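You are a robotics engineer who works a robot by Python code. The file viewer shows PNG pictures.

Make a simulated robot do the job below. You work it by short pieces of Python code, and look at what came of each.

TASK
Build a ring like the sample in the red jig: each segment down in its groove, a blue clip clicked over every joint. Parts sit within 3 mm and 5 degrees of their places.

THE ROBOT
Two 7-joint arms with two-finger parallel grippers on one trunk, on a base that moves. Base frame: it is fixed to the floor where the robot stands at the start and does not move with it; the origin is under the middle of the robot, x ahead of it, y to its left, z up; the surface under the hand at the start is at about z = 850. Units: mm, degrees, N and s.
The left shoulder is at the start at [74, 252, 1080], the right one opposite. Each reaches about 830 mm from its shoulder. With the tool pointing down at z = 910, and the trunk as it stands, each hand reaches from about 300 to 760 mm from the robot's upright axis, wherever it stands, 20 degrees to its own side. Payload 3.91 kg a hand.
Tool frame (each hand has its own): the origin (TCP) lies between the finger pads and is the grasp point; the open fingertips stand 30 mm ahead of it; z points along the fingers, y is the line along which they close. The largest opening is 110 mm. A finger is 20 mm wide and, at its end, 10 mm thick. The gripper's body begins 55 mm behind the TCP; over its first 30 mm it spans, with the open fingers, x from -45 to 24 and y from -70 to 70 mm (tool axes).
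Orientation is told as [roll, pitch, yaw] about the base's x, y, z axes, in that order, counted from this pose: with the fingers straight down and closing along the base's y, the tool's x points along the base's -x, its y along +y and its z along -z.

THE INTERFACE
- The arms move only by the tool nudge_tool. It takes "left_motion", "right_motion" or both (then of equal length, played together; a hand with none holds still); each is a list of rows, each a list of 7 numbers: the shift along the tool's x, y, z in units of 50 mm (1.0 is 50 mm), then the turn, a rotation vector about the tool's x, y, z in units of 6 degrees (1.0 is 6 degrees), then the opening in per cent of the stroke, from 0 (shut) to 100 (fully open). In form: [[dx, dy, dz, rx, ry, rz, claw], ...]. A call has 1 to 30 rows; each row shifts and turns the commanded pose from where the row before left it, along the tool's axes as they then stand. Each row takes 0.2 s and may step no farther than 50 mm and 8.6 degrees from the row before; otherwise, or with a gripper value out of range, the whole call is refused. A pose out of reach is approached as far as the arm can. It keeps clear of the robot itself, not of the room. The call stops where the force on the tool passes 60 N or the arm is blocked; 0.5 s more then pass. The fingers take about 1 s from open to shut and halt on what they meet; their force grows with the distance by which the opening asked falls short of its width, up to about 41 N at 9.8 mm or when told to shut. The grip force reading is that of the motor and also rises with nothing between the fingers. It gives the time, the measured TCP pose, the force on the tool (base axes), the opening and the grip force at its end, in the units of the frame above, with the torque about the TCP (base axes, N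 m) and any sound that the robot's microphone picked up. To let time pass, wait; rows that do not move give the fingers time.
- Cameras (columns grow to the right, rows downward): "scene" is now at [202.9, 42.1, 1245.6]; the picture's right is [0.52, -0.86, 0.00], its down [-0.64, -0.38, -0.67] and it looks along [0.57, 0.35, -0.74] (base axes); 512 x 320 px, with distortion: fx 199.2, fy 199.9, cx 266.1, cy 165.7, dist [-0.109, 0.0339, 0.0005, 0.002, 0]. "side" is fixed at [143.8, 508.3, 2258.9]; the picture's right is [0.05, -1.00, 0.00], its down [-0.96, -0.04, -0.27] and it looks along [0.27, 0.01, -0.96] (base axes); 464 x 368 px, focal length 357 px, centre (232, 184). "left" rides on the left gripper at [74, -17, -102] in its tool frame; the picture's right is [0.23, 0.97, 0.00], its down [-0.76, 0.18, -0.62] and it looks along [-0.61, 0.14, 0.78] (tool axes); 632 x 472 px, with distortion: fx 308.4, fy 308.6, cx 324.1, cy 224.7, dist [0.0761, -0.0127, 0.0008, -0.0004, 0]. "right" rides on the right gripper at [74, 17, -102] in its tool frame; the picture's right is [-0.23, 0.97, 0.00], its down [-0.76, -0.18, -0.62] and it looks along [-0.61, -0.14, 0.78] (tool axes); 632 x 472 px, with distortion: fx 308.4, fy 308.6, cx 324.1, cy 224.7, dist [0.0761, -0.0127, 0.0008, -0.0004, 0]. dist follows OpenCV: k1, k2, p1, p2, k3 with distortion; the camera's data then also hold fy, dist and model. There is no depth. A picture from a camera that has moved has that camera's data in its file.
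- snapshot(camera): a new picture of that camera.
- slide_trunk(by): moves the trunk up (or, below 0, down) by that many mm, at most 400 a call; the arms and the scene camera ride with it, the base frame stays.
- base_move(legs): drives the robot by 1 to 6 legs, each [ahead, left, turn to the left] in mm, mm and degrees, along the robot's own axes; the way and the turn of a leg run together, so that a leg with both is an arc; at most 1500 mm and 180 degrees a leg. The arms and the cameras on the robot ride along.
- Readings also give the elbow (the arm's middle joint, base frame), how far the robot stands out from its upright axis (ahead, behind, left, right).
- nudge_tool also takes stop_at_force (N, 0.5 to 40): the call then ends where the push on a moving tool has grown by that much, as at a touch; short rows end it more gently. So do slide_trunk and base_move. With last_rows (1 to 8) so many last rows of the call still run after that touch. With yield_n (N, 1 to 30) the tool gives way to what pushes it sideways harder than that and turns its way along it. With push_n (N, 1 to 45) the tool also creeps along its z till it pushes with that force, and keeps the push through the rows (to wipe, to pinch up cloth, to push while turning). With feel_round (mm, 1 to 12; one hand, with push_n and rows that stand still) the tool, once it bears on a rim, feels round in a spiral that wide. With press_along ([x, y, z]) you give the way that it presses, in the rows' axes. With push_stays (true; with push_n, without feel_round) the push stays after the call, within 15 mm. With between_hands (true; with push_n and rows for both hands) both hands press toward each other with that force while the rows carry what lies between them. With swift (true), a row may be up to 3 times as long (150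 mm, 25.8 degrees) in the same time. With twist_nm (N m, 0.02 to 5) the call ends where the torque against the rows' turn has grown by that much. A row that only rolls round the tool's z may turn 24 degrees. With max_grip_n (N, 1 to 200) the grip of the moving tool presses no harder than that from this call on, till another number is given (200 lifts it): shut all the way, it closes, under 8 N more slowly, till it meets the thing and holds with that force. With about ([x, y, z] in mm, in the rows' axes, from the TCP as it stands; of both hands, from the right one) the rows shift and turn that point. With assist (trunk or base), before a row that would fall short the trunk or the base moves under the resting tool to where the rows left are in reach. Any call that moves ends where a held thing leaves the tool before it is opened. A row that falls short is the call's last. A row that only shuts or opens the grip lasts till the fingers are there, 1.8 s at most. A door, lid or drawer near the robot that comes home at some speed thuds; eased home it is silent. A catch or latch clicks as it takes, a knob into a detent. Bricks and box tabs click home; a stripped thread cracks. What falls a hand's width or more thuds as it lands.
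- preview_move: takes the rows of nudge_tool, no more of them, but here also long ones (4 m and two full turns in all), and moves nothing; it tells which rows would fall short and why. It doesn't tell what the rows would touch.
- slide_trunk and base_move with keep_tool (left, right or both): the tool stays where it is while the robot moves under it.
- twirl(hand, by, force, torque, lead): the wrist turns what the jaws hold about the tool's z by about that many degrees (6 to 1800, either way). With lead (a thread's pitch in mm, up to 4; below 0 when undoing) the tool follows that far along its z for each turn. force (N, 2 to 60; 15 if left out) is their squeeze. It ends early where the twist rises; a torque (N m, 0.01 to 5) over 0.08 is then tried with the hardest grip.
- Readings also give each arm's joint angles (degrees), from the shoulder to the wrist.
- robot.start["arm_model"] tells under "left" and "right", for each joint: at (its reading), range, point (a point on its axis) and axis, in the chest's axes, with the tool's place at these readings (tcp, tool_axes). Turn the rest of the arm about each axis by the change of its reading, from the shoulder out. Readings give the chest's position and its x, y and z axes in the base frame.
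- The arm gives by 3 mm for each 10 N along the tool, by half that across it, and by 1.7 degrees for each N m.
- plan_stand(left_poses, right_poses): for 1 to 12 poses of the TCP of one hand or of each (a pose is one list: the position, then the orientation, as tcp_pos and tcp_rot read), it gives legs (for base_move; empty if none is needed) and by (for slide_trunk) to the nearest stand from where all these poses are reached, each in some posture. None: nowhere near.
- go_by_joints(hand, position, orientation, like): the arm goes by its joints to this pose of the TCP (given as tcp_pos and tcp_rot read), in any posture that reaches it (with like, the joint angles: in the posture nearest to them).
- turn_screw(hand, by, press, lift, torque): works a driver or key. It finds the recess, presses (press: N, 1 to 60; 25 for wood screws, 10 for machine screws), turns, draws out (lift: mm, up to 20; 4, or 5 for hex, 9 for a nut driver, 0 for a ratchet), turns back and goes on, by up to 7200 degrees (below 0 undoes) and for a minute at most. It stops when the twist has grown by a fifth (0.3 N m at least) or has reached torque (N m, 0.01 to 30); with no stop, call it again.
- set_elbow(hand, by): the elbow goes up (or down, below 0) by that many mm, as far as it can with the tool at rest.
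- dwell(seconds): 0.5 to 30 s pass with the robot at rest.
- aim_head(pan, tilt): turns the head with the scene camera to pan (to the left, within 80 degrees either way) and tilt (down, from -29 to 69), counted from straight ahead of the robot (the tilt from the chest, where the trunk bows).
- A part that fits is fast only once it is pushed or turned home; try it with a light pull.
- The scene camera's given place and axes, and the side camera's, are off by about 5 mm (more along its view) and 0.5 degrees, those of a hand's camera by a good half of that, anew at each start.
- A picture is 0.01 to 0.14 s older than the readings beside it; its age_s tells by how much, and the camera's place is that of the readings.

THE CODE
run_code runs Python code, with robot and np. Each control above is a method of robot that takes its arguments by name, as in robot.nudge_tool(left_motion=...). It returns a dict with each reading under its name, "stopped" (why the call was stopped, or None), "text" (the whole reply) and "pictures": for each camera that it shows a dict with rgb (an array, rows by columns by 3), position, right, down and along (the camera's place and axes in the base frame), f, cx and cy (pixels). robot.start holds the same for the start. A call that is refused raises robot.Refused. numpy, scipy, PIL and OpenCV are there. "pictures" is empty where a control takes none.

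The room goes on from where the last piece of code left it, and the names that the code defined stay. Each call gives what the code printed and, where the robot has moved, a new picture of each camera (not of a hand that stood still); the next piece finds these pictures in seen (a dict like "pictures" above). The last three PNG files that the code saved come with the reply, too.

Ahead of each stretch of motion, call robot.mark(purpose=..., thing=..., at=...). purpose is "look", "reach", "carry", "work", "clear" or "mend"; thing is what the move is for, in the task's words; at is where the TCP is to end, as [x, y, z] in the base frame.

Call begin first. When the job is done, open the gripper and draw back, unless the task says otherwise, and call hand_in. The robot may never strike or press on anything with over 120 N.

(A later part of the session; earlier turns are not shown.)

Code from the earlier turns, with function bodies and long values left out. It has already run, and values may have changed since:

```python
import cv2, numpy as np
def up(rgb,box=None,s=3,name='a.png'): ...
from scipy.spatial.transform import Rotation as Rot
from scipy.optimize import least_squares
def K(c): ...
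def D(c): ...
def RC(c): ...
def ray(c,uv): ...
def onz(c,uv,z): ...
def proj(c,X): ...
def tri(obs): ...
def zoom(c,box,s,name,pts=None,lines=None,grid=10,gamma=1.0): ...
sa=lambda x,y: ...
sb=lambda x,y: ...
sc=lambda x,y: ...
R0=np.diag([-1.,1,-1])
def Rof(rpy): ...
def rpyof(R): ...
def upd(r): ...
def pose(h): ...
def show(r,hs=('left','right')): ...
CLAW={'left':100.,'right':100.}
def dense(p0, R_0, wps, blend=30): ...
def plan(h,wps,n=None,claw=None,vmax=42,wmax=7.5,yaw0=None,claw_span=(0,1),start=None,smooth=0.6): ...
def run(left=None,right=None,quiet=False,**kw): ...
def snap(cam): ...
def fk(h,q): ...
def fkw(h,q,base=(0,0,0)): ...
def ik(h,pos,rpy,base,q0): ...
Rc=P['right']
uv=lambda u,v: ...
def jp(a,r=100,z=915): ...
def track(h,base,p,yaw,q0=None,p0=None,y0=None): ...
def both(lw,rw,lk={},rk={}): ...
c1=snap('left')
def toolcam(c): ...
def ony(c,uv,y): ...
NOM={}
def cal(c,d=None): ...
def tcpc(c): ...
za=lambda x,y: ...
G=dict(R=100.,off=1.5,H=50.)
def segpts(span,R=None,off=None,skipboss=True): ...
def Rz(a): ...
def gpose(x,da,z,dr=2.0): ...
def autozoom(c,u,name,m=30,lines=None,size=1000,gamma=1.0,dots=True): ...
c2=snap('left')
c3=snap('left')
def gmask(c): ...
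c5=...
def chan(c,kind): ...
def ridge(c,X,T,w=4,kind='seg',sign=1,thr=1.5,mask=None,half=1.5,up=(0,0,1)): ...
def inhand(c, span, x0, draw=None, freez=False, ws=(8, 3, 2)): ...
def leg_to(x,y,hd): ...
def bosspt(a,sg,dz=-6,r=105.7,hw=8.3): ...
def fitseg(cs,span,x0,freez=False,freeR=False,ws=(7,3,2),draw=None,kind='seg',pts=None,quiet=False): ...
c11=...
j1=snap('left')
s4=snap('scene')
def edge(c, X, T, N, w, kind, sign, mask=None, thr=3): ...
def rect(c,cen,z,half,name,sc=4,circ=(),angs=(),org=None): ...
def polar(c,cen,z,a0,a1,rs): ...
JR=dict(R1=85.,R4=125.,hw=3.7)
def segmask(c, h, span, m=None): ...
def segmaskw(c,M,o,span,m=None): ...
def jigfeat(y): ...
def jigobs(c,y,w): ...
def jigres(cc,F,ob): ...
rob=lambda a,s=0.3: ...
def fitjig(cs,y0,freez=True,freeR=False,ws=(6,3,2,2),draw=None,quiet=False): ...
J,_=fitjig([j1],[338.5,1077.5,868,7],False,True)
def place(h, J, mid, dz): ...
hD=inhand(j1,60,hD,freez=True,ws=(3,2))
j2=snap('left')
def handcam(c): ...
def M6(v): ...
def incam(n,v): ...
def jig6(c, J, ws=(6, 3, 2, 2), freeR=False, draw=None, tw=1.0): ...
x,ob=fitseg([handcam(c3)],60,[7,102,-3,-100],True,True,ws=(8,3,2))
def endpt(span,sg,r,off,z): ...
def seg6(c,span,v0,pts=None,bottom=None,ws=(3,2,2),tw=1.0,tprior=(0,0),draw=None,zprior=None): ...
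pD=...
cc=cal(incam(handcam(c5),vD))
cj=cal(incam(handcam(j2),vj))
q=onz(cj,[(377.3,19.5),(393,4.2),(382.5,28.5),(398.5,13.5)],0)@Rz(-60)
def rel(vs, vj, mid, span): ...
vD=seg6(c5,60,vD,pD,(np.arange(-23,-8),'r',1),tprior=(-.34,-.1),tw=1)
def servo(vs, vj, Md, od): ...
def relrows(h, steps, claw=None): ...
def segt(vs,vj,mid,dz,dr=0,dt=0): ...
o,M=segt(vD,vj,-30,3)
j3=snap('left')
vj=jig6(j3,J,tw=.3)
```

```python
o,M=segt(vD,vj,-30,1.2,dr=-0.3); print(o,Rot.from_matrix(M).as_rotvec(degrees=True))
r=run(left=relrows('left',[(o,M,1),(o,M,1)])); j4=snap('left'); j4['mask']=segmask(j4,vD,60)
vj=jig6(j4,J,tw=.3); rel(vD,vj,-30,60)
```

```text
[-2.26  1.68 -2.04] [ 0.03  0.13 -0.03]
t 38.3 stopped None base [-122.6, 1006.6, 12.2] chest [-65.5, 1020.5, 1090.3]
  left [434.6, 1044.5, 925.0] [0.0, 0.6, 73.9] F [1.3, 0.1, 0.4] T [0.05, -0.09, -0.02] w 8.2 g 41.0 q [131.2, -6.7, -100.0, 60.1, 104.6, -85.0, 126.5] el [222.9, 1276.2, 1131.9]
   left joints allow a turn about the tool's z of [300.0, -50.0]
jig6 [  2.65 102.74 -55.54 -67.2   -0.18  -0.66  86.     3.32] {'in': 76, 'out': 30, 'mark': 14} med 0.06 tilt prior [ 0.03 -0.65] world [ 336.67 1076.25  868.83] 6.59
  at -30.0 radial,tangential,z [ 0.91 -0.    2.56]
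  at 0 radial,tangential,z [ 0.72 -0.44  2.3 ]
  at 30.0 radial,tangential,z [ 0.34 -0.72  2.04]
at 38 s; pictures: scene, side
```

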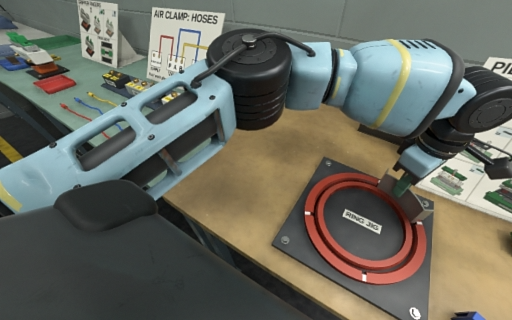

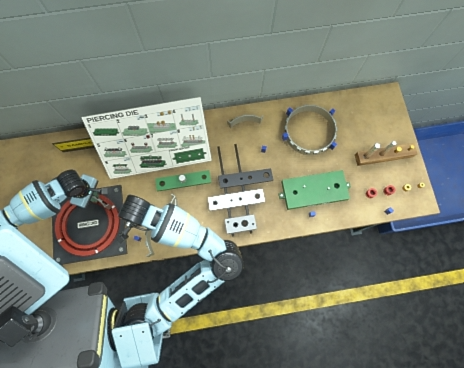

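```python
o,M=segt(vD,vj,-30,-15,dr=0.2); o1,M1=segt(vD,vj,-30,-1,dr=0.2)
r=run(left=relrows('left',[(o1,M1,1),(o,M,5)]),stop_at_force=6); j5=snap('left'); j5['mask']=segmask(j5,vD,60)
vj=jig6(j5,J,tw=.3); rel(vD,vj,-30,60)
print(r['text'][:300])
zoom(j5,(280,0,500,300),4,'a.png',grid=20,gamma=.7)
s5=snap('scene'); zoom(s5,(360,150,460,250),9,'b.png',gamma=.7)
```

```text
t 39.4 stopped stopped in row 3 (left hand): the force on the tool changed by as much as was asked; the commanded pose now lies on the row's line, as far along as the tool got base [-122.6, 1006.6, 12.2] chest [-65.5, 1020.5, 1090.2]
  left [433.7, 1045.2, 924.0] [-0.6, 0.4, 73.8] F [1.4, -2.3, -0.9] T [-0.03, -0.09, 0.0] w 8.2 g 41.9 q [131.1, -6.4, -99.9, 60.8, 104.1, -84.6, 126.9] el [223.1, 1275.9, 1129.7]
   left joints allow a turn about the tool's z of [300.0, -40.0]
   stopped in row 3 (left hand) the force on the tool changed by as much as was asked; the commanded pose now lies on the row's line, as far along as the tool got
jig6 [  2.76 103.44 -53.62 -67.15   0.37  -0.58  86.     3.33] {'in': 75, 'out': 29, 'mark': 13} med 0.06 tilt prior [ 0.64 -0.5 ] world [ 336.29 1077.14  869.08] 6.56
  at -30.0 radial,tangential,z [1.53 0.22 1.34]
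  at 0 radial,tangential,z [ 1.42 -0.57  1.33]
  at 30.0 radial,tangential,z [ 0.92 -1.19  1.07]
time_s: 39.4
left_tcp_pos: [433.7, 1045.2, 924.0]
left_tcp_rot: [-0.6, 0.4, 73.8]
left_contact_force: [1.4, -2.3, -0.9]
left_ft_torque: [-0.03, -0.09, 0.0]
left_width: 8.2
left_grip_force: 41.9
left_joint angles: [131.1, -6.4, -99.9, 60.8, 104.1, -84.6, 126.9]
left_elbow: [223.1, 1275.9, 1129.7]
rig
at 39 s; pictures: scene, side, a.png, b.png
```

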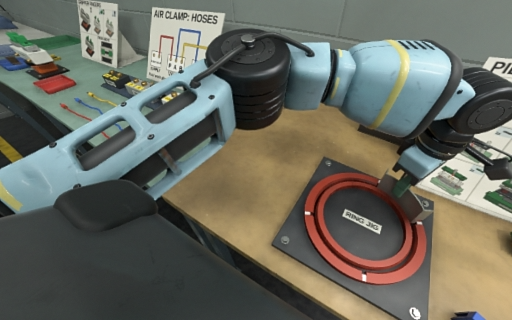

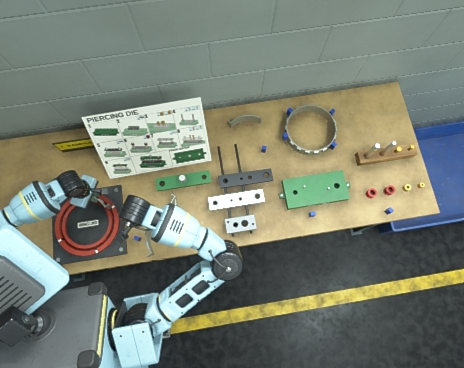

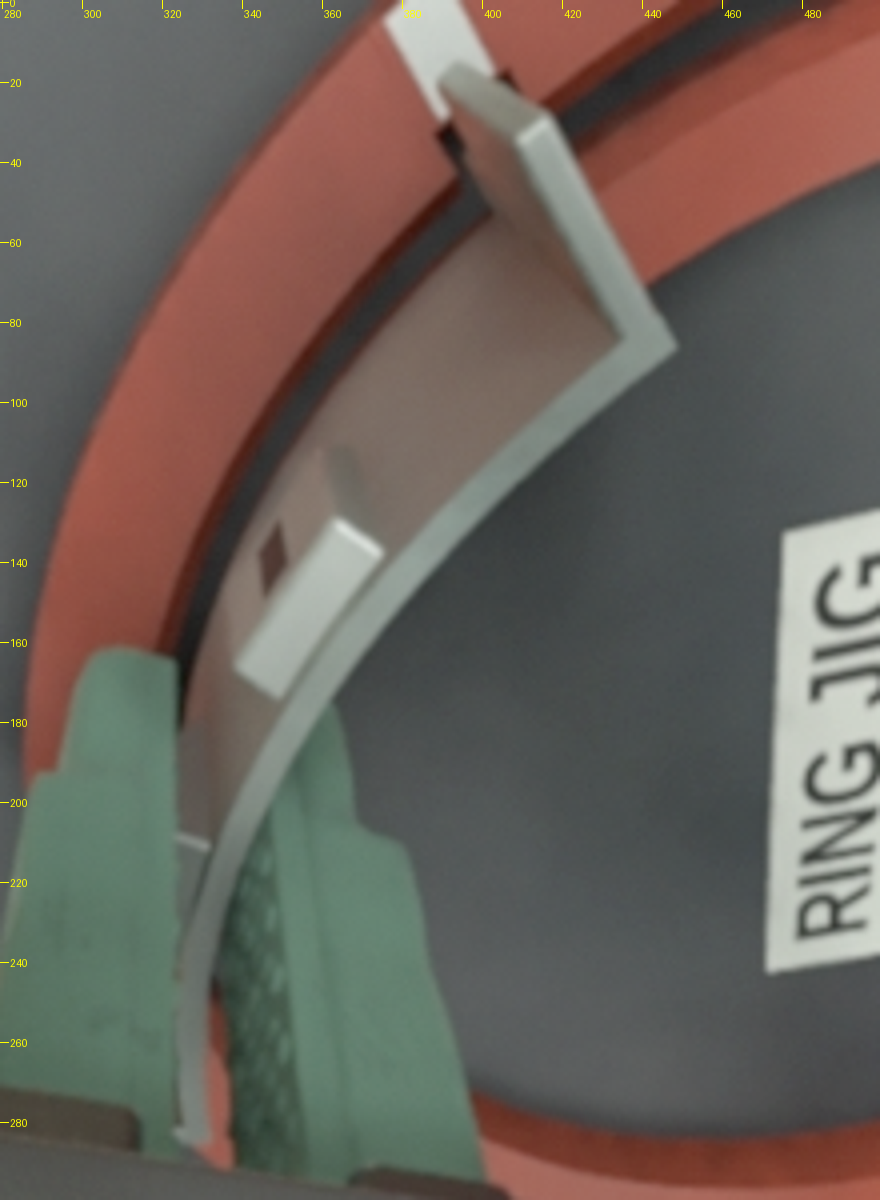

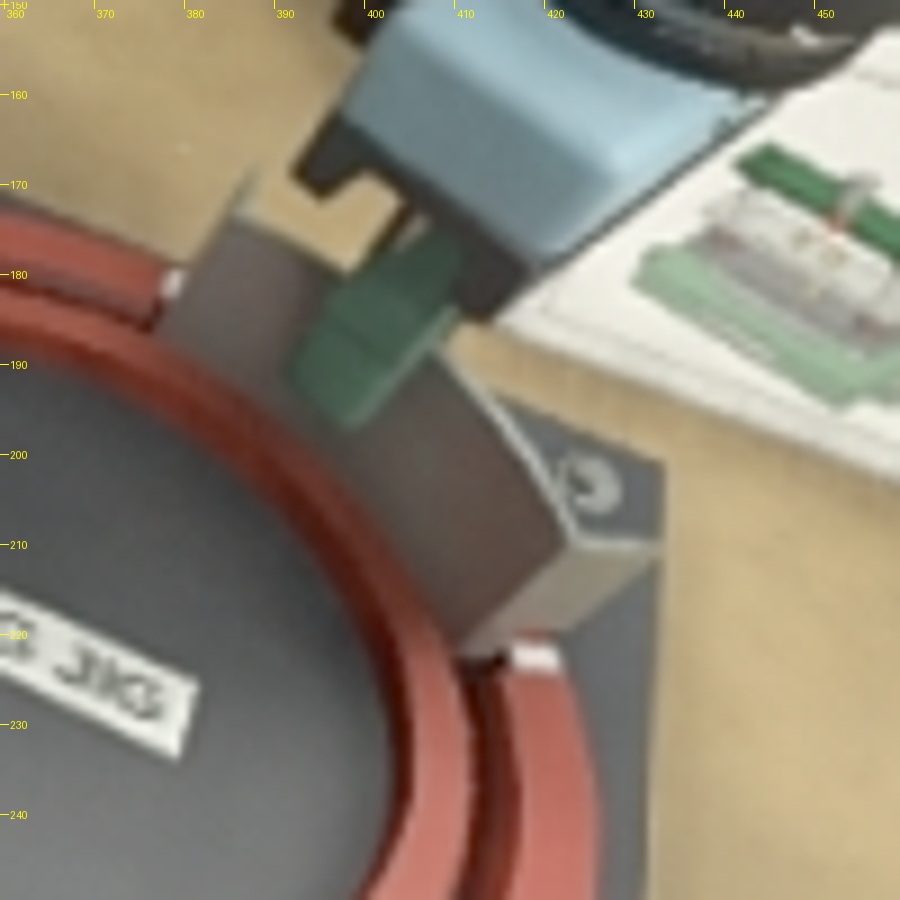

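```python
v2=jig6(j2,J,tw=.3); cj=cal(incam(handcam(j2),v2)); print('cam in jig',cj['position'],np.hypot(*cj['position'][:2]),np.degrees(np.arctan2(cj['position'][1],cj['position'][0])))
rs=np.arange(82,128,.5)
for a in((-56,-48),(-72,-65)):
    pr=polar(cj,(0,0),0,*a,rs); print(a,' '.join('%g:%d'%(r_,p_) for r_,p_ in zip(rs,pr)))
print('inner wall foot',[np.hypot(*onz(cj,(445,257),z)[:2]).round(1) for z in(-8,-10,-12,-14)])
zoom(c2,(20,60,140,150),8,'a.png'); zoom(c1,(80,50,200,140),8,'b.png')
ys,_=fitjig([s4],[348,1078,868,7])
cs=incam(s5,np.r_[ys[:4],0,0])
L=[]
for z in(0,-5,-10,45,50,55):
    L.append(proj(cs,np.array([[99.9*np.cos(t),99.9*np.sin(t),z] for t in np.radians(np.linspace(-60,0,20))])))
zoom(s5,(365,160,445,240),12,'c.png',gamma=.7,lines=L)
```

```text
jig6 [  0.84 101.34 -79.96 -67.1   -0.55   0.01  86.     3.34] {'in': 91, 'out': 48, 'mark': 16} med 0.07 tilt prior [-0.23 -0.07] world [ 336.18 1076.68  868.44] 6.57
cam in jig [  83.02 -118.31  177.65] 144.5331249385067 -54.944430871883334
(-56, -48) 82:91 82.5:91 83:92 83.5:92 84:92 84.5:93 85:93 85.5:93 86:94 86.5:94 87:95 87.5:96 88:96 88.5:96 89:96 89.5:97 90:98 90.5:98 91:99 91.5:100 92:102 92.5:107 93:113 93.5:119 94:124 94.5:128 95:131 95.5:132 96:133 96.5:133 97:131 97.5:124 98:119 98.5:116 99:115 99.5:112 100:109 100.5:103 101:94 101.5:78 102:63 102.5:52 103:44 103.5:37 104:32 104.5:29 105:29 105.5:31 106:41 106.5:56 107:71 107.5:79 108:86 108.5:105 109:128 109.5:139 110:141 110.5:142 111:142 111.5:142 112:143 112.5:143 113:143 113.5:143 114:143 114.5:143 115:143 115.5:144 116:144 116.5:145 117:145 117.5:145 118:146 118.5:146 119:147 119.5:147 120:148 120.5:148 121:148 121.5:149 122:149 122.5:149 123:150 123.5:150 124:148 124.5:135 125:107 125.5:84 126:70 126.5:59 127:53 127.5:51
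(-72, -65) 82:48 82.5:47 83:45 83.5:43 84:42 84.5:41 85:44 85.5:57 86:84 86.5:113 87:127 87.5:131 88:132 88.5:132 89:132 89.5:132 90:132 90.5:132 91:132 91.5:132 92:131 92.5:131 93:131 93.5:131 94:132 94.5:132 95:131 95.5:131 96:131 96.5:131 97:128 97.5:123 98:119 98.5:118 99:117 99.5:115 100:111 100.5:105 101:93 101.5:73 102:57 102.5:46 103:33 103.5:23 104:17 104.5:15 105:13 105.5:13 106:16 106.5:24 107:27 107.5:24 108:22 108.5:24 109:25 109.5:20 110:13 110.5:6 111:0 111.5:0 112:0 112.5:0 113:0 113.5:0 114:0 114.5:0 115:0 115.5:0 116:0 116.5:0 117:0 117.5:0 118:0 118.5:0 119:0 119.5:0 120:0 120.5:0 121:0 121.5:0 122:0 122.5:0 123:0 123.5:0 124:0 124.5:0 125:0 125.5:0 126:0 126.5:0 127:0 127.5:0
inner wall foot [np.float64(81.6), np.float64(83.6), np.float64(85.6), np.float64(87.7)]
jig [ 346.11 1077.85  870.18    6.91   86.    125.      3.38] [{'in': 162, 'out': 139, 'mark': 36}] med 0.06
at 39 s; pictures: a.png, b.png, c.png
```

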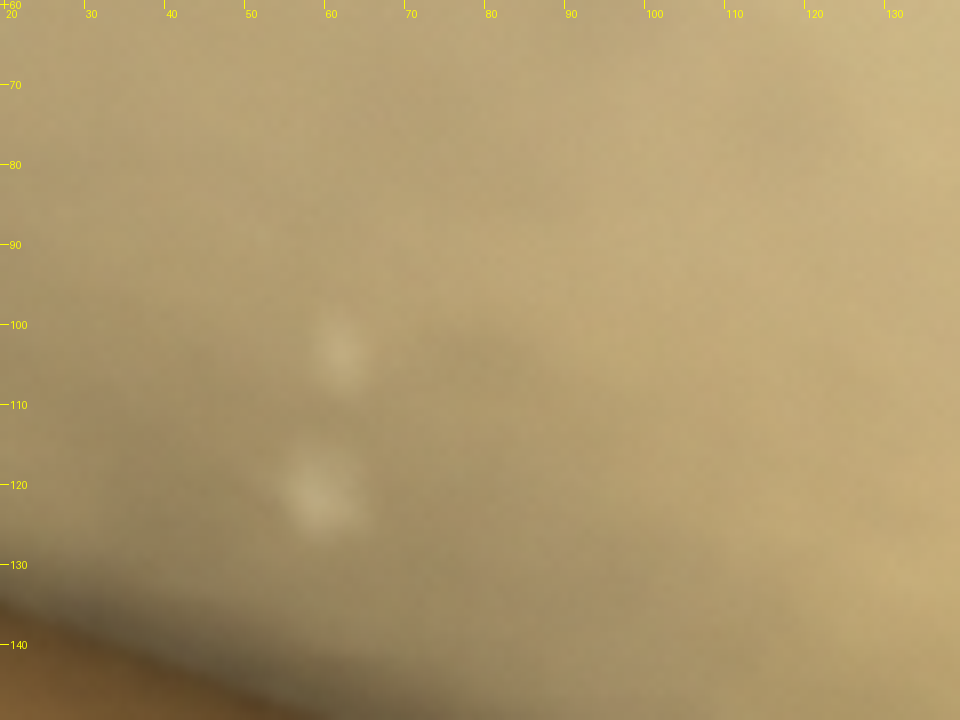

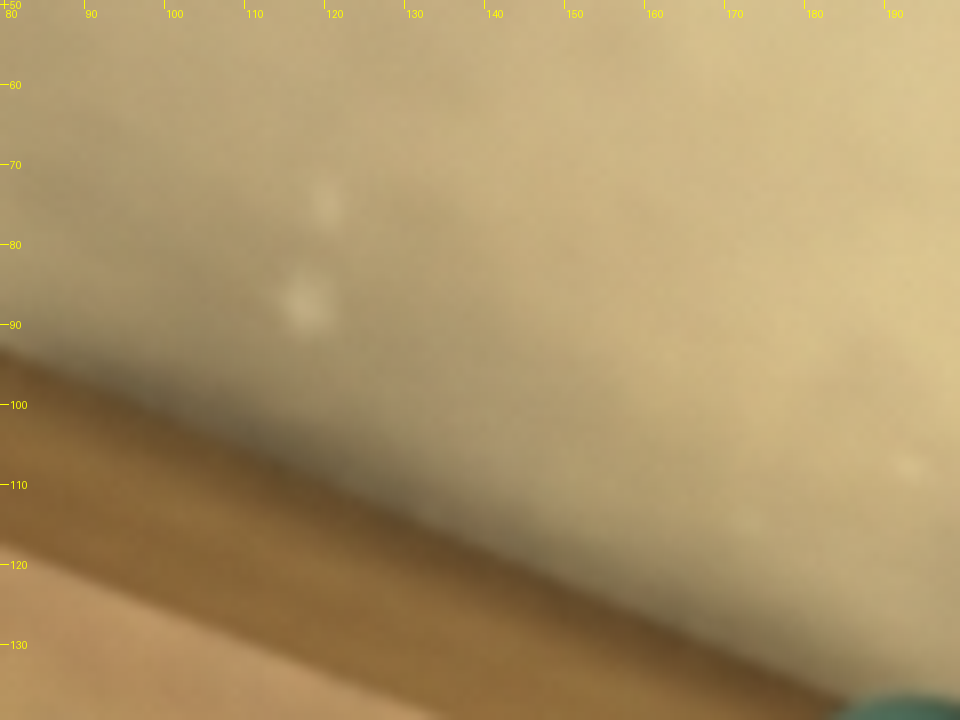

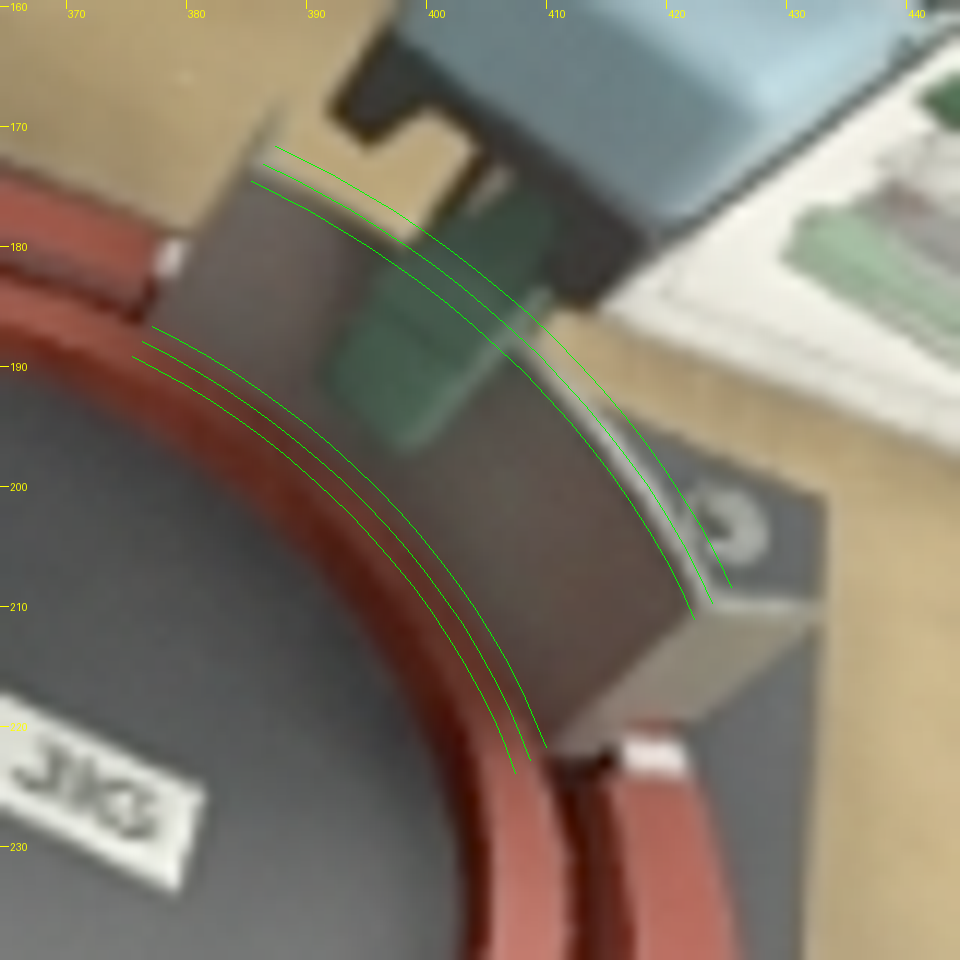

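```python
print('table',tri([(cal(c2),(59.5,121.3)),(cal(c1),(117.7,87.6)),(cal(Rc),sc(488,1030))]),tri([(cal(c2),(59.5,121.3)),(cal(c1),(117.7,87.6))]))
G.update(R=102.,off=1.75,H=50.); JR.update(R1=85.17,R4=123.8,hw=3.3); Rm=102.
def bosspt(a,sg,dz=-5.5,r=107.8,hw=8.3):
    t=np.radians(a); return np.array([r*np.cos(t)-sg*hw*np.sin(t),r*np.sin(t)+sg*hw*np.cos(t),dz])
def segmaskw(c,M,o,span,m=None):
    m=(gmask(c) if m is None else m).astype(np.uint8); cc=cal(c)
    def fill(B):
        W=np.array(B)@M.T+o
        if (((W-cc['position'])@cc['along']/np.linalg.norm(W-cc['position'],axis=1))>0.45).all(): cv2.fillConvexPoly(m,cv2.convexHull(proj(cc,W).astype(np.int32)),1)
    pt=lambda r,a,z:[(r+2)*np.cos(np.radians(a)),(r+2)*np.sin(np.radians(a)),z]
    for a in np.arange(-span/2,span/2,2): fill([pt(r,b,z) for r in(97.8,102.3) for b in(a,a+2) for z in(0.5,-50.5)])
    for a in np.arange(-span/2+20,span/2-19,20): fill([pt(r,b,z) for r in(100,106.8) for b in(a-5,a+5) for z in(-5,-26)])
    for sg in(-1,1):
        for r2,z2 in((119.5,-34),(109.5,-50.5)): fill([pt(r,sg*b,z) for r in(98,r2) for b in(span/2+.1,span/2-1.9) for z in(0.5,z2)])
    return m>0
def seg6(c,span,v0,pts=None,bottom=None,ws=(3,2,2),tw=1.0,tprior=(0,0),draw=None,zprior=None):
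    n=handcam(c); v=np.array(v0,float); m=gmask(n)
    X,T=segpts(span)
    for w in ws:
        vi=v.copy(); cc=cal(incam(n,v)); o=ridge(cc,X,T,w,mask=m); E=[(X,o)]
        if bottom:
            a=np.radians(bottom[0]); e=np.c_[np.cos(a),np.sin(a),0*a]; XB=(Rm+1.55)*e+[0,0,-G['H']]
            E.append((XB,edge(cc,XB,np.c_[-e[:,1],e[:,0],0*a],e,w,bottom[1],bottom[2],m,3)))
        def f(v):
            cc=cal(incam(n,v)); e=[((proj(cc,X_[o[:,0].astype(int)])-o[:,1:3])*o[:,3:5]).sum(1) for X_,o in E]
            if pts: e.append((proj(cc,np.array([p[0] for p in pts]))-np.array([p[1] for p in pts])).ravel())
            return np.concatenate(e)
        s=least_squares(lambda v:np.r_[rob(f(v)),(v-vi)*.1,(v[4:6]-tprior)*tw,0 if zprior is None else (v[2]-zprior)*.5],v); v=s.x
    print('seg6',v,[len(o) for _,o in E],'med',np.median(abs(f(v))).round(2),'cost',round(s.cost,2),f(v)[-2*len(pts):] if pts else '')
    if draw:
        X2,_=segpts(span,skipboss=False); X2=np.r_[X2,[bosspt(a,s_) for a in np.arange(-span/2+20,span/2-19,20) for s_ in(-1,1)]]
        if bottom: X2=np.r_[X2,XB]
        autozoom(c,proj(cal(incam(n,v)),X2),draw)
    return v
def rel(vs,vj,mid,span):
    M=M6(vj).T@M6(vs); o=M6(vj).T@(vs[:3]-vj[:3])
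    for a in(-span/2,0,span/2):
        q=Rz(-(mid+a))@(M@np.array([Rm*np.cos(np.radians(a)),Rm*np.sin(np.radians(a)),-G['H']])+o)-[Rm,0,0]; print('  at',a,'radial,tangential,z',q)
v0=vD+[1.5,2.4,-2.1,0,0,0]
for H in(46,48,52,50):
    G['H']=H
    pD=[(endpt(60,-1,103.5,3.05,-H),(402.8,52.6)),(endpt(60,-1,103.5,3.05,0),(434.8,85)),(endpt(60,1,100.45,.15,0),(332.6,285.4)),(endpt(60,1,103.5,3.05,0),(325.4,281.6)),(endpt(60,-1,100.45,.15,0),(448.9,86.7)),
    (endpt(60,-1,120.7,3.05,0),(407.7,35)),(endpt(60,-1,120.7,.45,0),(415.8,27.4))]
    vD=seg6(c5,60,v0,pD,(np.arange(-23,-8),'r',1),tprior=(-.3,-.1),tw=1)
J[2]=870.3
vj=jig6(j5,J,tw=.3); rel(vD,vj,-30,60)
```

```text
table (array([ 651.06, -209.95,  846.35]), [array([-2.8, -0.1]), array([0.4, 0.6]), array([ 0.2, -0.7])]) (array([ 653.95, -211.36,  841.42]), [array([-1.1, -0.9]), array([0.7, 0.6])])
seg6 [  2.52 104.45  -6.76 -96.84  -1.38   0.4 ] [40, 15] med 0.09 cost 1.99 [ 1.07  0.24  0.61  0.05  0.02 -0.87  0.32 -0.   -0.21 -0.35 -0.27 -0.27  0.03 -0.14]
seg6 [  2.74 104.54  -5.99 -96.94  -0.8    0.12] [40, 15] med 0.08 cost 1.27 [ 1.03  0.23  0.64  0.09 -0.   -0.74  0.31  0.05 -0.19 -0.25 -0.18 -0.21  0.08 -0.02]
seg6 [  3.09 104.66  -4.6  -97.09   0.22  -0.38] [40, 15] med 0.08 cost 1.2 [ 0.93  0.19  0.69  0.14 -0.04 -0.49  0.29  0.16 -0.17 -0.1  -0.03 -0.12  0.17  0.18]
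seg6 [  2.92 104.6   -5.27 -97.02  -0.27  -0.14] [40, 15] med 0.09 cost 1.05 [ 0.99  0.21  0.67  0.12 -0.02 -0.61  0.3   0.11 -0.18 -0.17 -0.1  -0.16  0.13  0.08]
jig6 [  1.99 102.27 -52.15 -67.15   0.36  -0.59  85.17   3.3 ] {'in': 75, 'out': 29, 'mark': 14} med 0.06 tilt prior [ 0.64 -0.5 ] world [ 337.19 1076.09  870.56] 6.56
  at -30.0 radial,tangential,z [-2.28 -0.2  -1.75]
  at 0 radial,tangential,z [-2.2   0.99 -1.92]
  at 30.0 radial,tangential,z [-1.52  1.99 -2.41]
at 39 s; pictures: none, as the robot has not moved
```

```python
o,M=segt(vD,vj,-30,-16); o1,M1=segt(vD,vj,-30,-2.5); print(o1,o)
r=run(left=relrows('left',[(o1,M1,1),(o,M,5)]),stop_at_force=7); j6=snap('left'); j6['mask']=segmask(j6,vD,60)
vj=jig6(j6,J,tw=.3); rel(vD,vj,-30,60)
zoom(j6,(280,0,500,300),4,'a.png',grid=20,gamma=.7)
```

```text
[-1.69 -2.68 -0.57] [ -1.56  -2.59 -14.07]
t 40.8 stopped None base [-122.5, 1006.6, 12.2] chest [-65.3, 1020.4, 1090.3]
  left [436.1, 1043.5, 913.3] [-0.1, 0.1, 73.3] F [4.7, -2.0, 2.9] T [-0.22, -0.19, 0.01] w 8.2 g 41.2 q [130.0, -7.4, -100.3, 59.3, 103.4, -84.6, 126.2] el [228.1, 1267.9, 1123.6]
   left joints allow a turn about the tool's z of [290.0, -40.0]
jig6 [  2.54 103.9  -43.09 -66.76  -0.12  -0.12  85.17   3.23] {'in': 55, 'out': 23, 'mark': 16} med 0.08 tilt prior [ 0.07 -0.11] world [ 336.2  1075.77  871.11] 6.63
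  at -30.0 radial,tangential,z [ -0.68  -0.38 -11.99]
  at 0 radial,tangential,z [ -0.54  -0.05 -11.92]
  at 30.0 radial,tangential,z [ -0.26   0.17 -11.93]
at 41 s; pictures: scene, left, side, a.png
```

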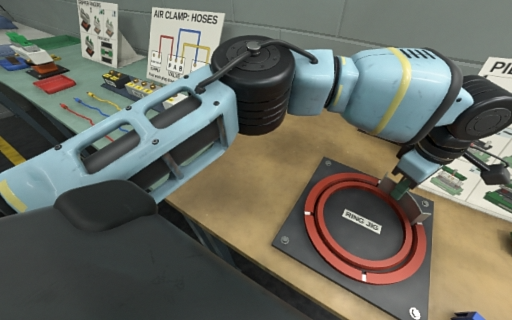

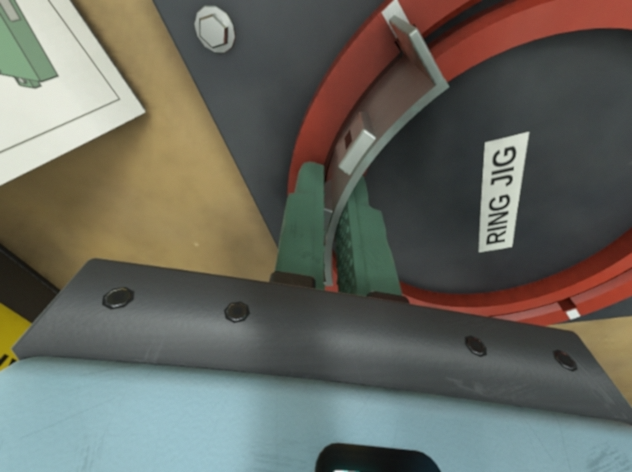

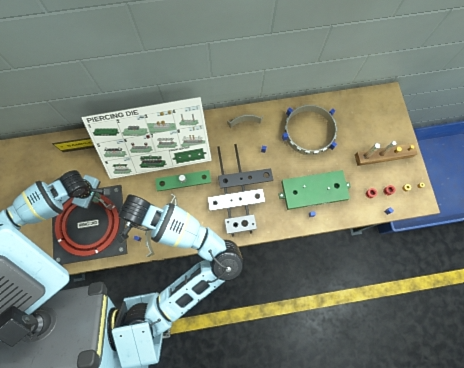

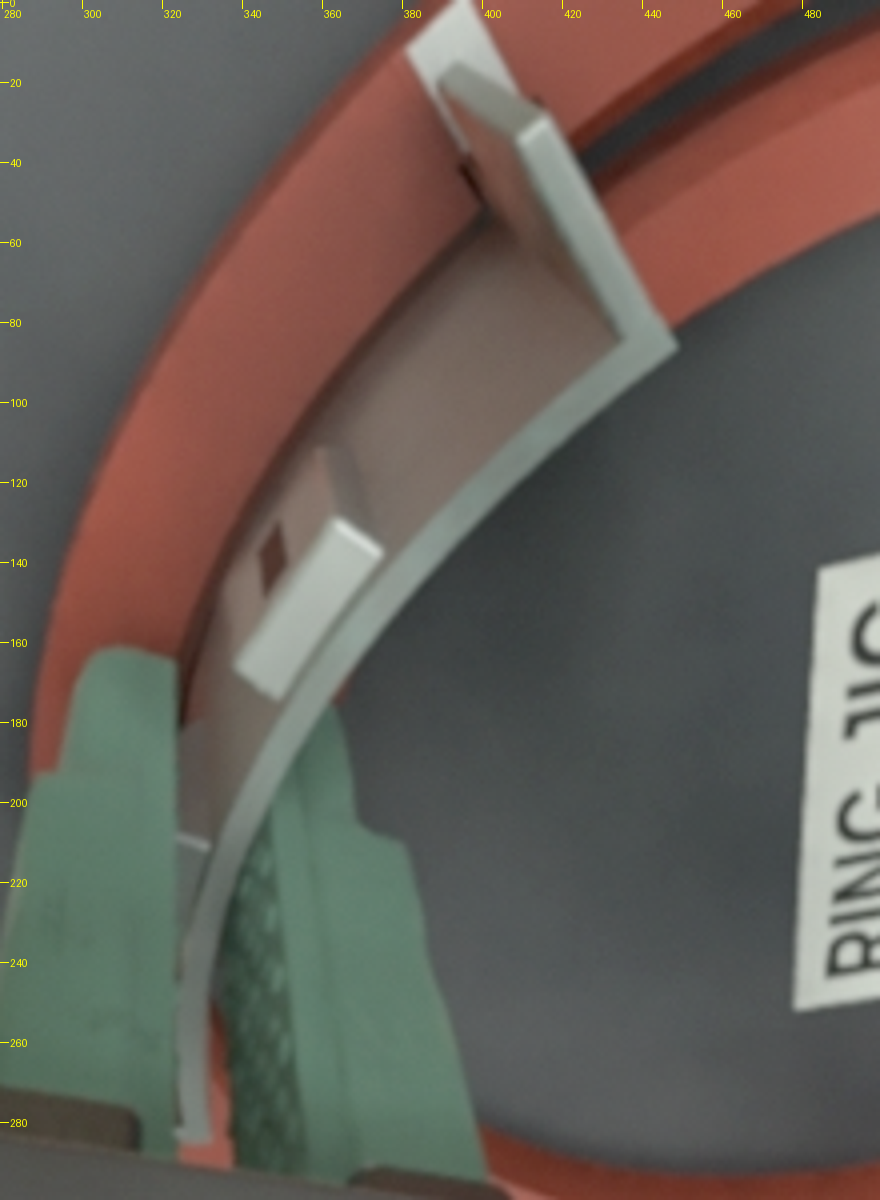

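```python
cc=cal(incam(handcam(c5),vD))
for z in(-4,-5,-6,-7):
    print(z,(onz(cc,[(363,129.2),(337.8,166.3),(375.3,138),(349.5,174.3)],z)@Rz(-10))[:,:2].ravel())
zoom(c11,(150,0,330,160),7,'a.png',gamma=1)
zoom(c5,(325,105,385,185),12,'b.png',grid=5)
zoom(c11,(305,140,355,290),7,'c.png',gamma=.7)
```

```text
-4 [108.63  -8.91 108.71   7.99 102.9   -8.46 102.87   8.65]
-5 [108.32  -8.63 108.4    8.42 102.54  -8.18 102.5    9.08]
-6 [108.01  -8.36 108.09   8.85 102.18  -7.9  102.14   9.52]
-7 [107.7   -8.08 107.78   9.28 101.81  -7.62 101.78   9.96]
at 41 s; pictures: a.png, b.png, c.png
```

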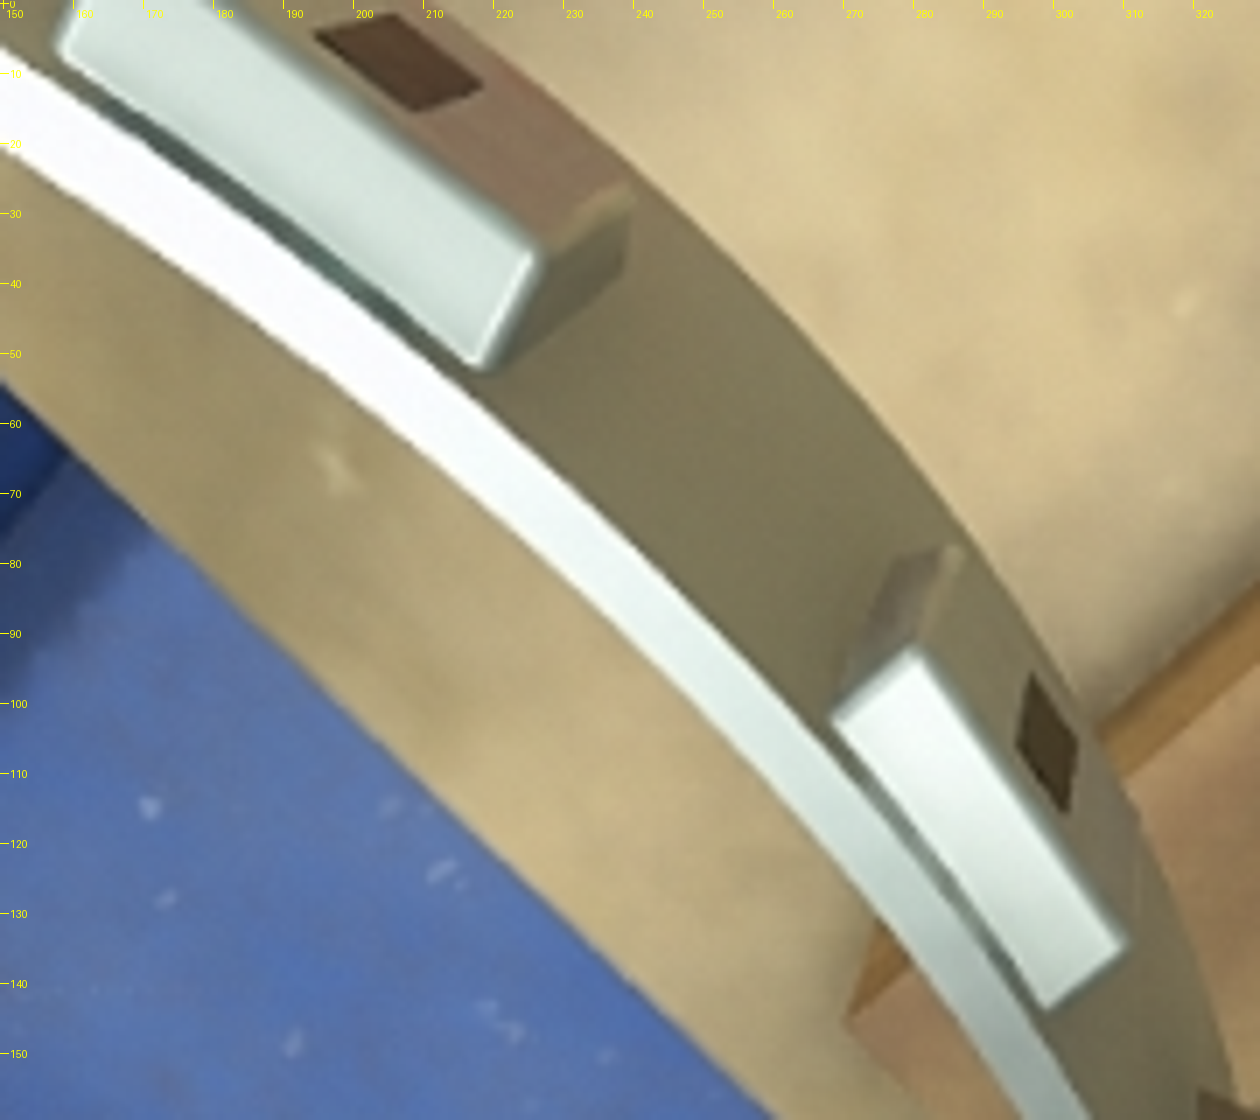

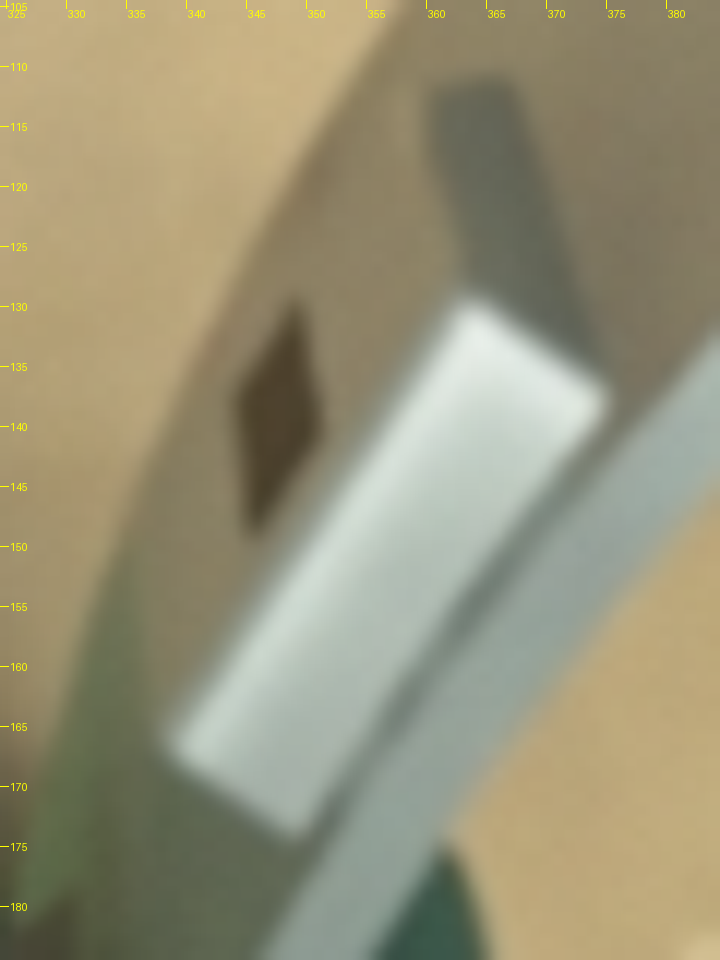

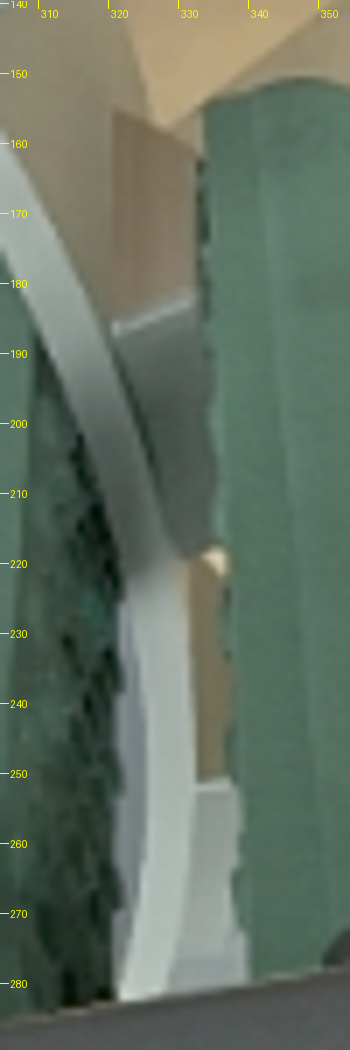

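```python
def bosspt(a,sg,r=108.65,dz=-4.,hw=8.5):
    t=np.radians(a); return np.array([r*np.cos(t)-sg*hw*np.sin(t),r*np.sin(t)+sg*hw*np.cos(t),dz])
RI=103.0
pC=[(bosspt(40,1,RI),(157.3,7)),(bosspt(40,-1,RI),(218.5,52.7)),(bosspt(40,-1),(227,35.5)),(bosspt(20,1,RI),(268.2,102.3)),(bosspt(20,1),(280.5,91)),(bosspt(20,-1),(311,134)),(bosspt(20,-1,RI),(298.8,144.2)),(bosspt(0,1,RI),(320.5,185.3)),(bosspt(-20,1,RI),(332.3,251.3))]
vC=seg6(c11,120,[0,-104.2,-4.6,90,0,0],pC,(np.arange(18,36),'r',1),tw=1,draw='a.png')
J[:4]=[336.8,1076.1,870.7,6.6]
p,yaw=place(vC,J,60,55); print(p,yaw)
robot.mark(purpose='clear',thing='shortest segment',at=[437,1043,985])
r=run(left=[[0,-0.8/50,-1/50,0,0,0,22],[0,0,0,0,0,0,24],[0,0,-.3,0,0,0,24],[0,0,-.6,0,0,0,24],[0,0,-.5,0,0,0,24]]); j7=snap('left')
robot.mark(purpose='carry',thing='longest segment',at=list(p-[0,0,67]))
L,R_=both([([400,1200,1040],[0,0,40]),([310,1410,1040],[0,0,-20]),([300,1420,1040],[0,0,-75])],[([340,900,1070],[0,0,-22]),([370,1120,1020],[0,0,-23]),(p,[0,0,yaw])],dict(claw=30))
t=robot.preview_move(left_motion=L,right_motion=R_)['text']; print(len(L),t)
```

```text
seg6 [   0.72 -104.32   -5.17   89.98   -0.06   -0.29] [24, 18] med 0.06 cost 2.27 [ 0.37  0.35 -0.66 -0.23 -0.97 -1.24 -0.19 -0.09  1.07  1.2   0.77  1.33  0.06 -0.49 -0.3   0.4  -0.8  -0.2 ]
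[ 377.54 1172.14  980.87] -23.382962691655052
t 42.6 stopped None base [-122.6, 1006.6, 12.2] chest [-66.7, 1020.6, 1090.7]
  left [436.1, 1042.9, 979.9] [0.4, -0.1, 73.4] F [-0.1, -0.6, 0.1] T [-0.03, 0.0, 0.01] w 26.5 g 0.1 q [135.6, -8.3, -97.0, 56.0, 107.0, -90.9, 124.4] el [218.2, 1260.6, 1155.5]
   left joints allow a turn about the tool's z of [290.0, -50.0]
22 every row is in reach
at 43 s; pictures: scene, left, side, a.png
```

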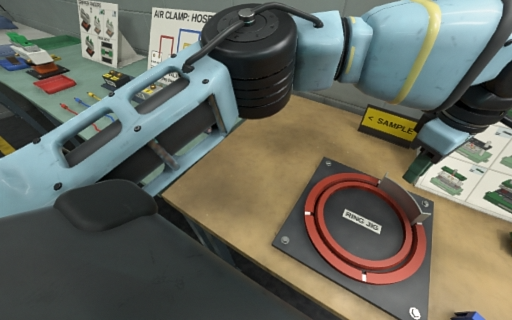

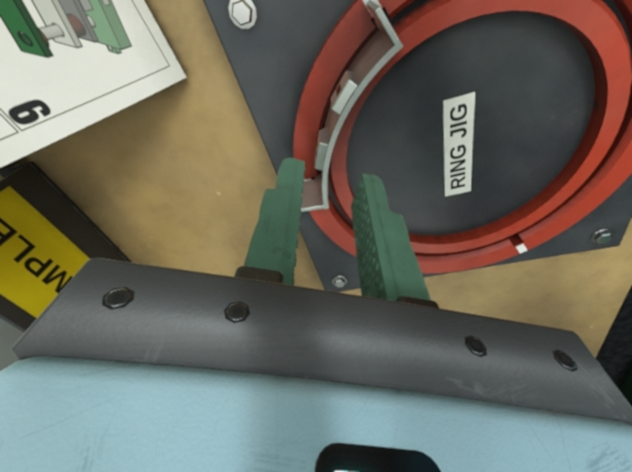

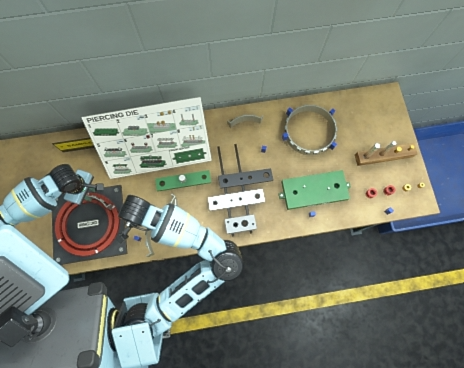

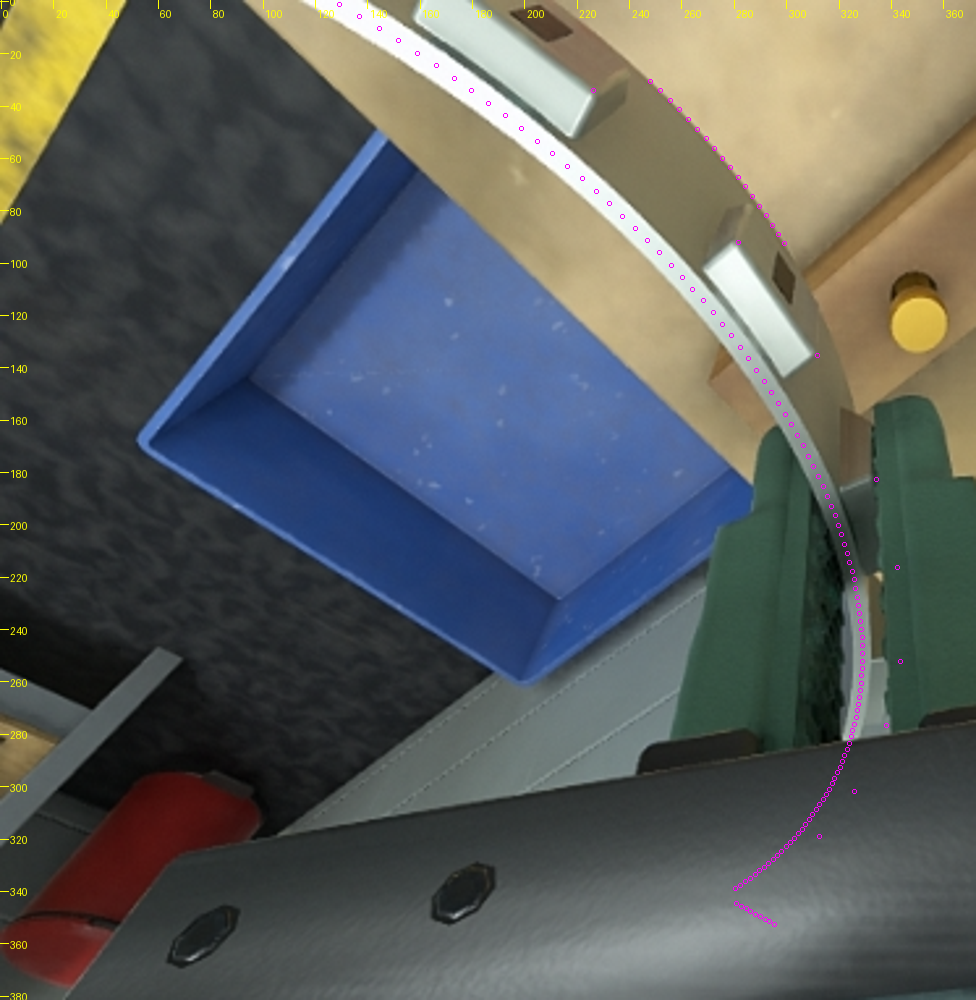

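```python
still=lambda h,n=1,c=None:[[0,0,0,0,0,0,CLAW[h] if c is None else c]]*n
r=run(left=L+still('left',1,30),right=R_+still('right')); k1=snap('right'); k1l=snap('left')
def placedmask(c,J,items,m=None):
    for mid,span in items: m=segmaskw(c,Rz(J[3]+mid),J[:3]+[0,0,38],span,m)
    return m
PL=[(-30,60)]
k1['mask']=placedmask(k1,J,PL,segmask(k1,vC,120))
vj=jig6(k1,J,ws=(10,6,3,2,2),tw=.5,draw='a.png'); rel(vC,vj,60,120)
def segin(c,vj,mid,span,x0=None,ws=(4,2),draw=None,freez=False):
    n=incam(handcam(c),vj); n['maskf']=True
    return fitseg([n],span,[0,0,38,mid] if x0 is None else x0,freez,ws=ws,draw=draw)[0]
j7['mask']=placedmask(j7,J,PL); v7=jig6(j7,J,tw=.3); x=segin(j7,v7,-30,60,freez=True); rel(np.r_[x[:4],0,0],np.zeros(6),-30,60)
zoom(k1l,(200,100,460,300),6,'b.png',grid=20,gamma=.8)
```

```text
t 47.4 stopped None base [-122.6, 1006.6, 12.2] chest [-67.2, 1021.6, 1090.7]
  left [298.4, 1420.8, 1041.2] [-0.1, 0.2, -75.1] F [0.4, -1.2, -0.4] T [0.01, -0.01, 0.01] w 32.1 g 0.1 q [136.5, 54.8, -84.2, 100.2, 102.3, -106.5, -39.9] el [41.1, 1565.1, 1141.1]
  right [377.6, 1173.9, 981.8] [-0.3, -0.1, -23.5] F [0.1, 0.1, -4.3] T [0.05, -0.03, -0.02] w 8.5 g 41.0 q [134.7, 1.1, -92.8, 72.6, -76.4, 91.9, -72.6] el [314.0, 872.5, 1157.9]
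   left joints allow a turn about the tool's z of [130.0, -210.0]
   right joints allow a turn about the tool's z of [260.0, -100.0]
jig6 [   3.89 -107.61 -111.92   27.2     0.54   -0.15   85.17    3.3 ] {'in': 76, 'out': 46, 'mark': 0} med 0.07 tilt prior [ 0.23 -0.04] world [ 338.49 1072.55  871.43] 3.65
  at -60.0 radial,tangential,z [-0.85  9.58 56.4 ]
  at 0 radial,tangential,z [ 3.52  7.9  55.66]
  at 60.0 radial,tangential,z [ 4.25  3.27 55.98]
jig6 [   2.6   101.82 -110.16  -66.74   -0.61    0.15   85.17    3.39] {'in': 148, 'out': 69, 'mark': 12} med 0.07 tilt prior [-0.32  0.07] world [ 337.02 1075.39  868.6 ] 6.6
fit [ -0.68   0.62  37.31 -30.28 102.     1.75] n [48] flange [18] med 0.05
  at -30.0 radial,tangential,z [ -0.88  -0.78 -12.69]
  at 0 radial,tangential,z [ -0.9   -0.31 -12.69]
  at 30.0 radial,tangential,z [ -0.68   0.12 -12.69]
at 47 s; pictures: scene, right, left, side, a.png, b.png
```

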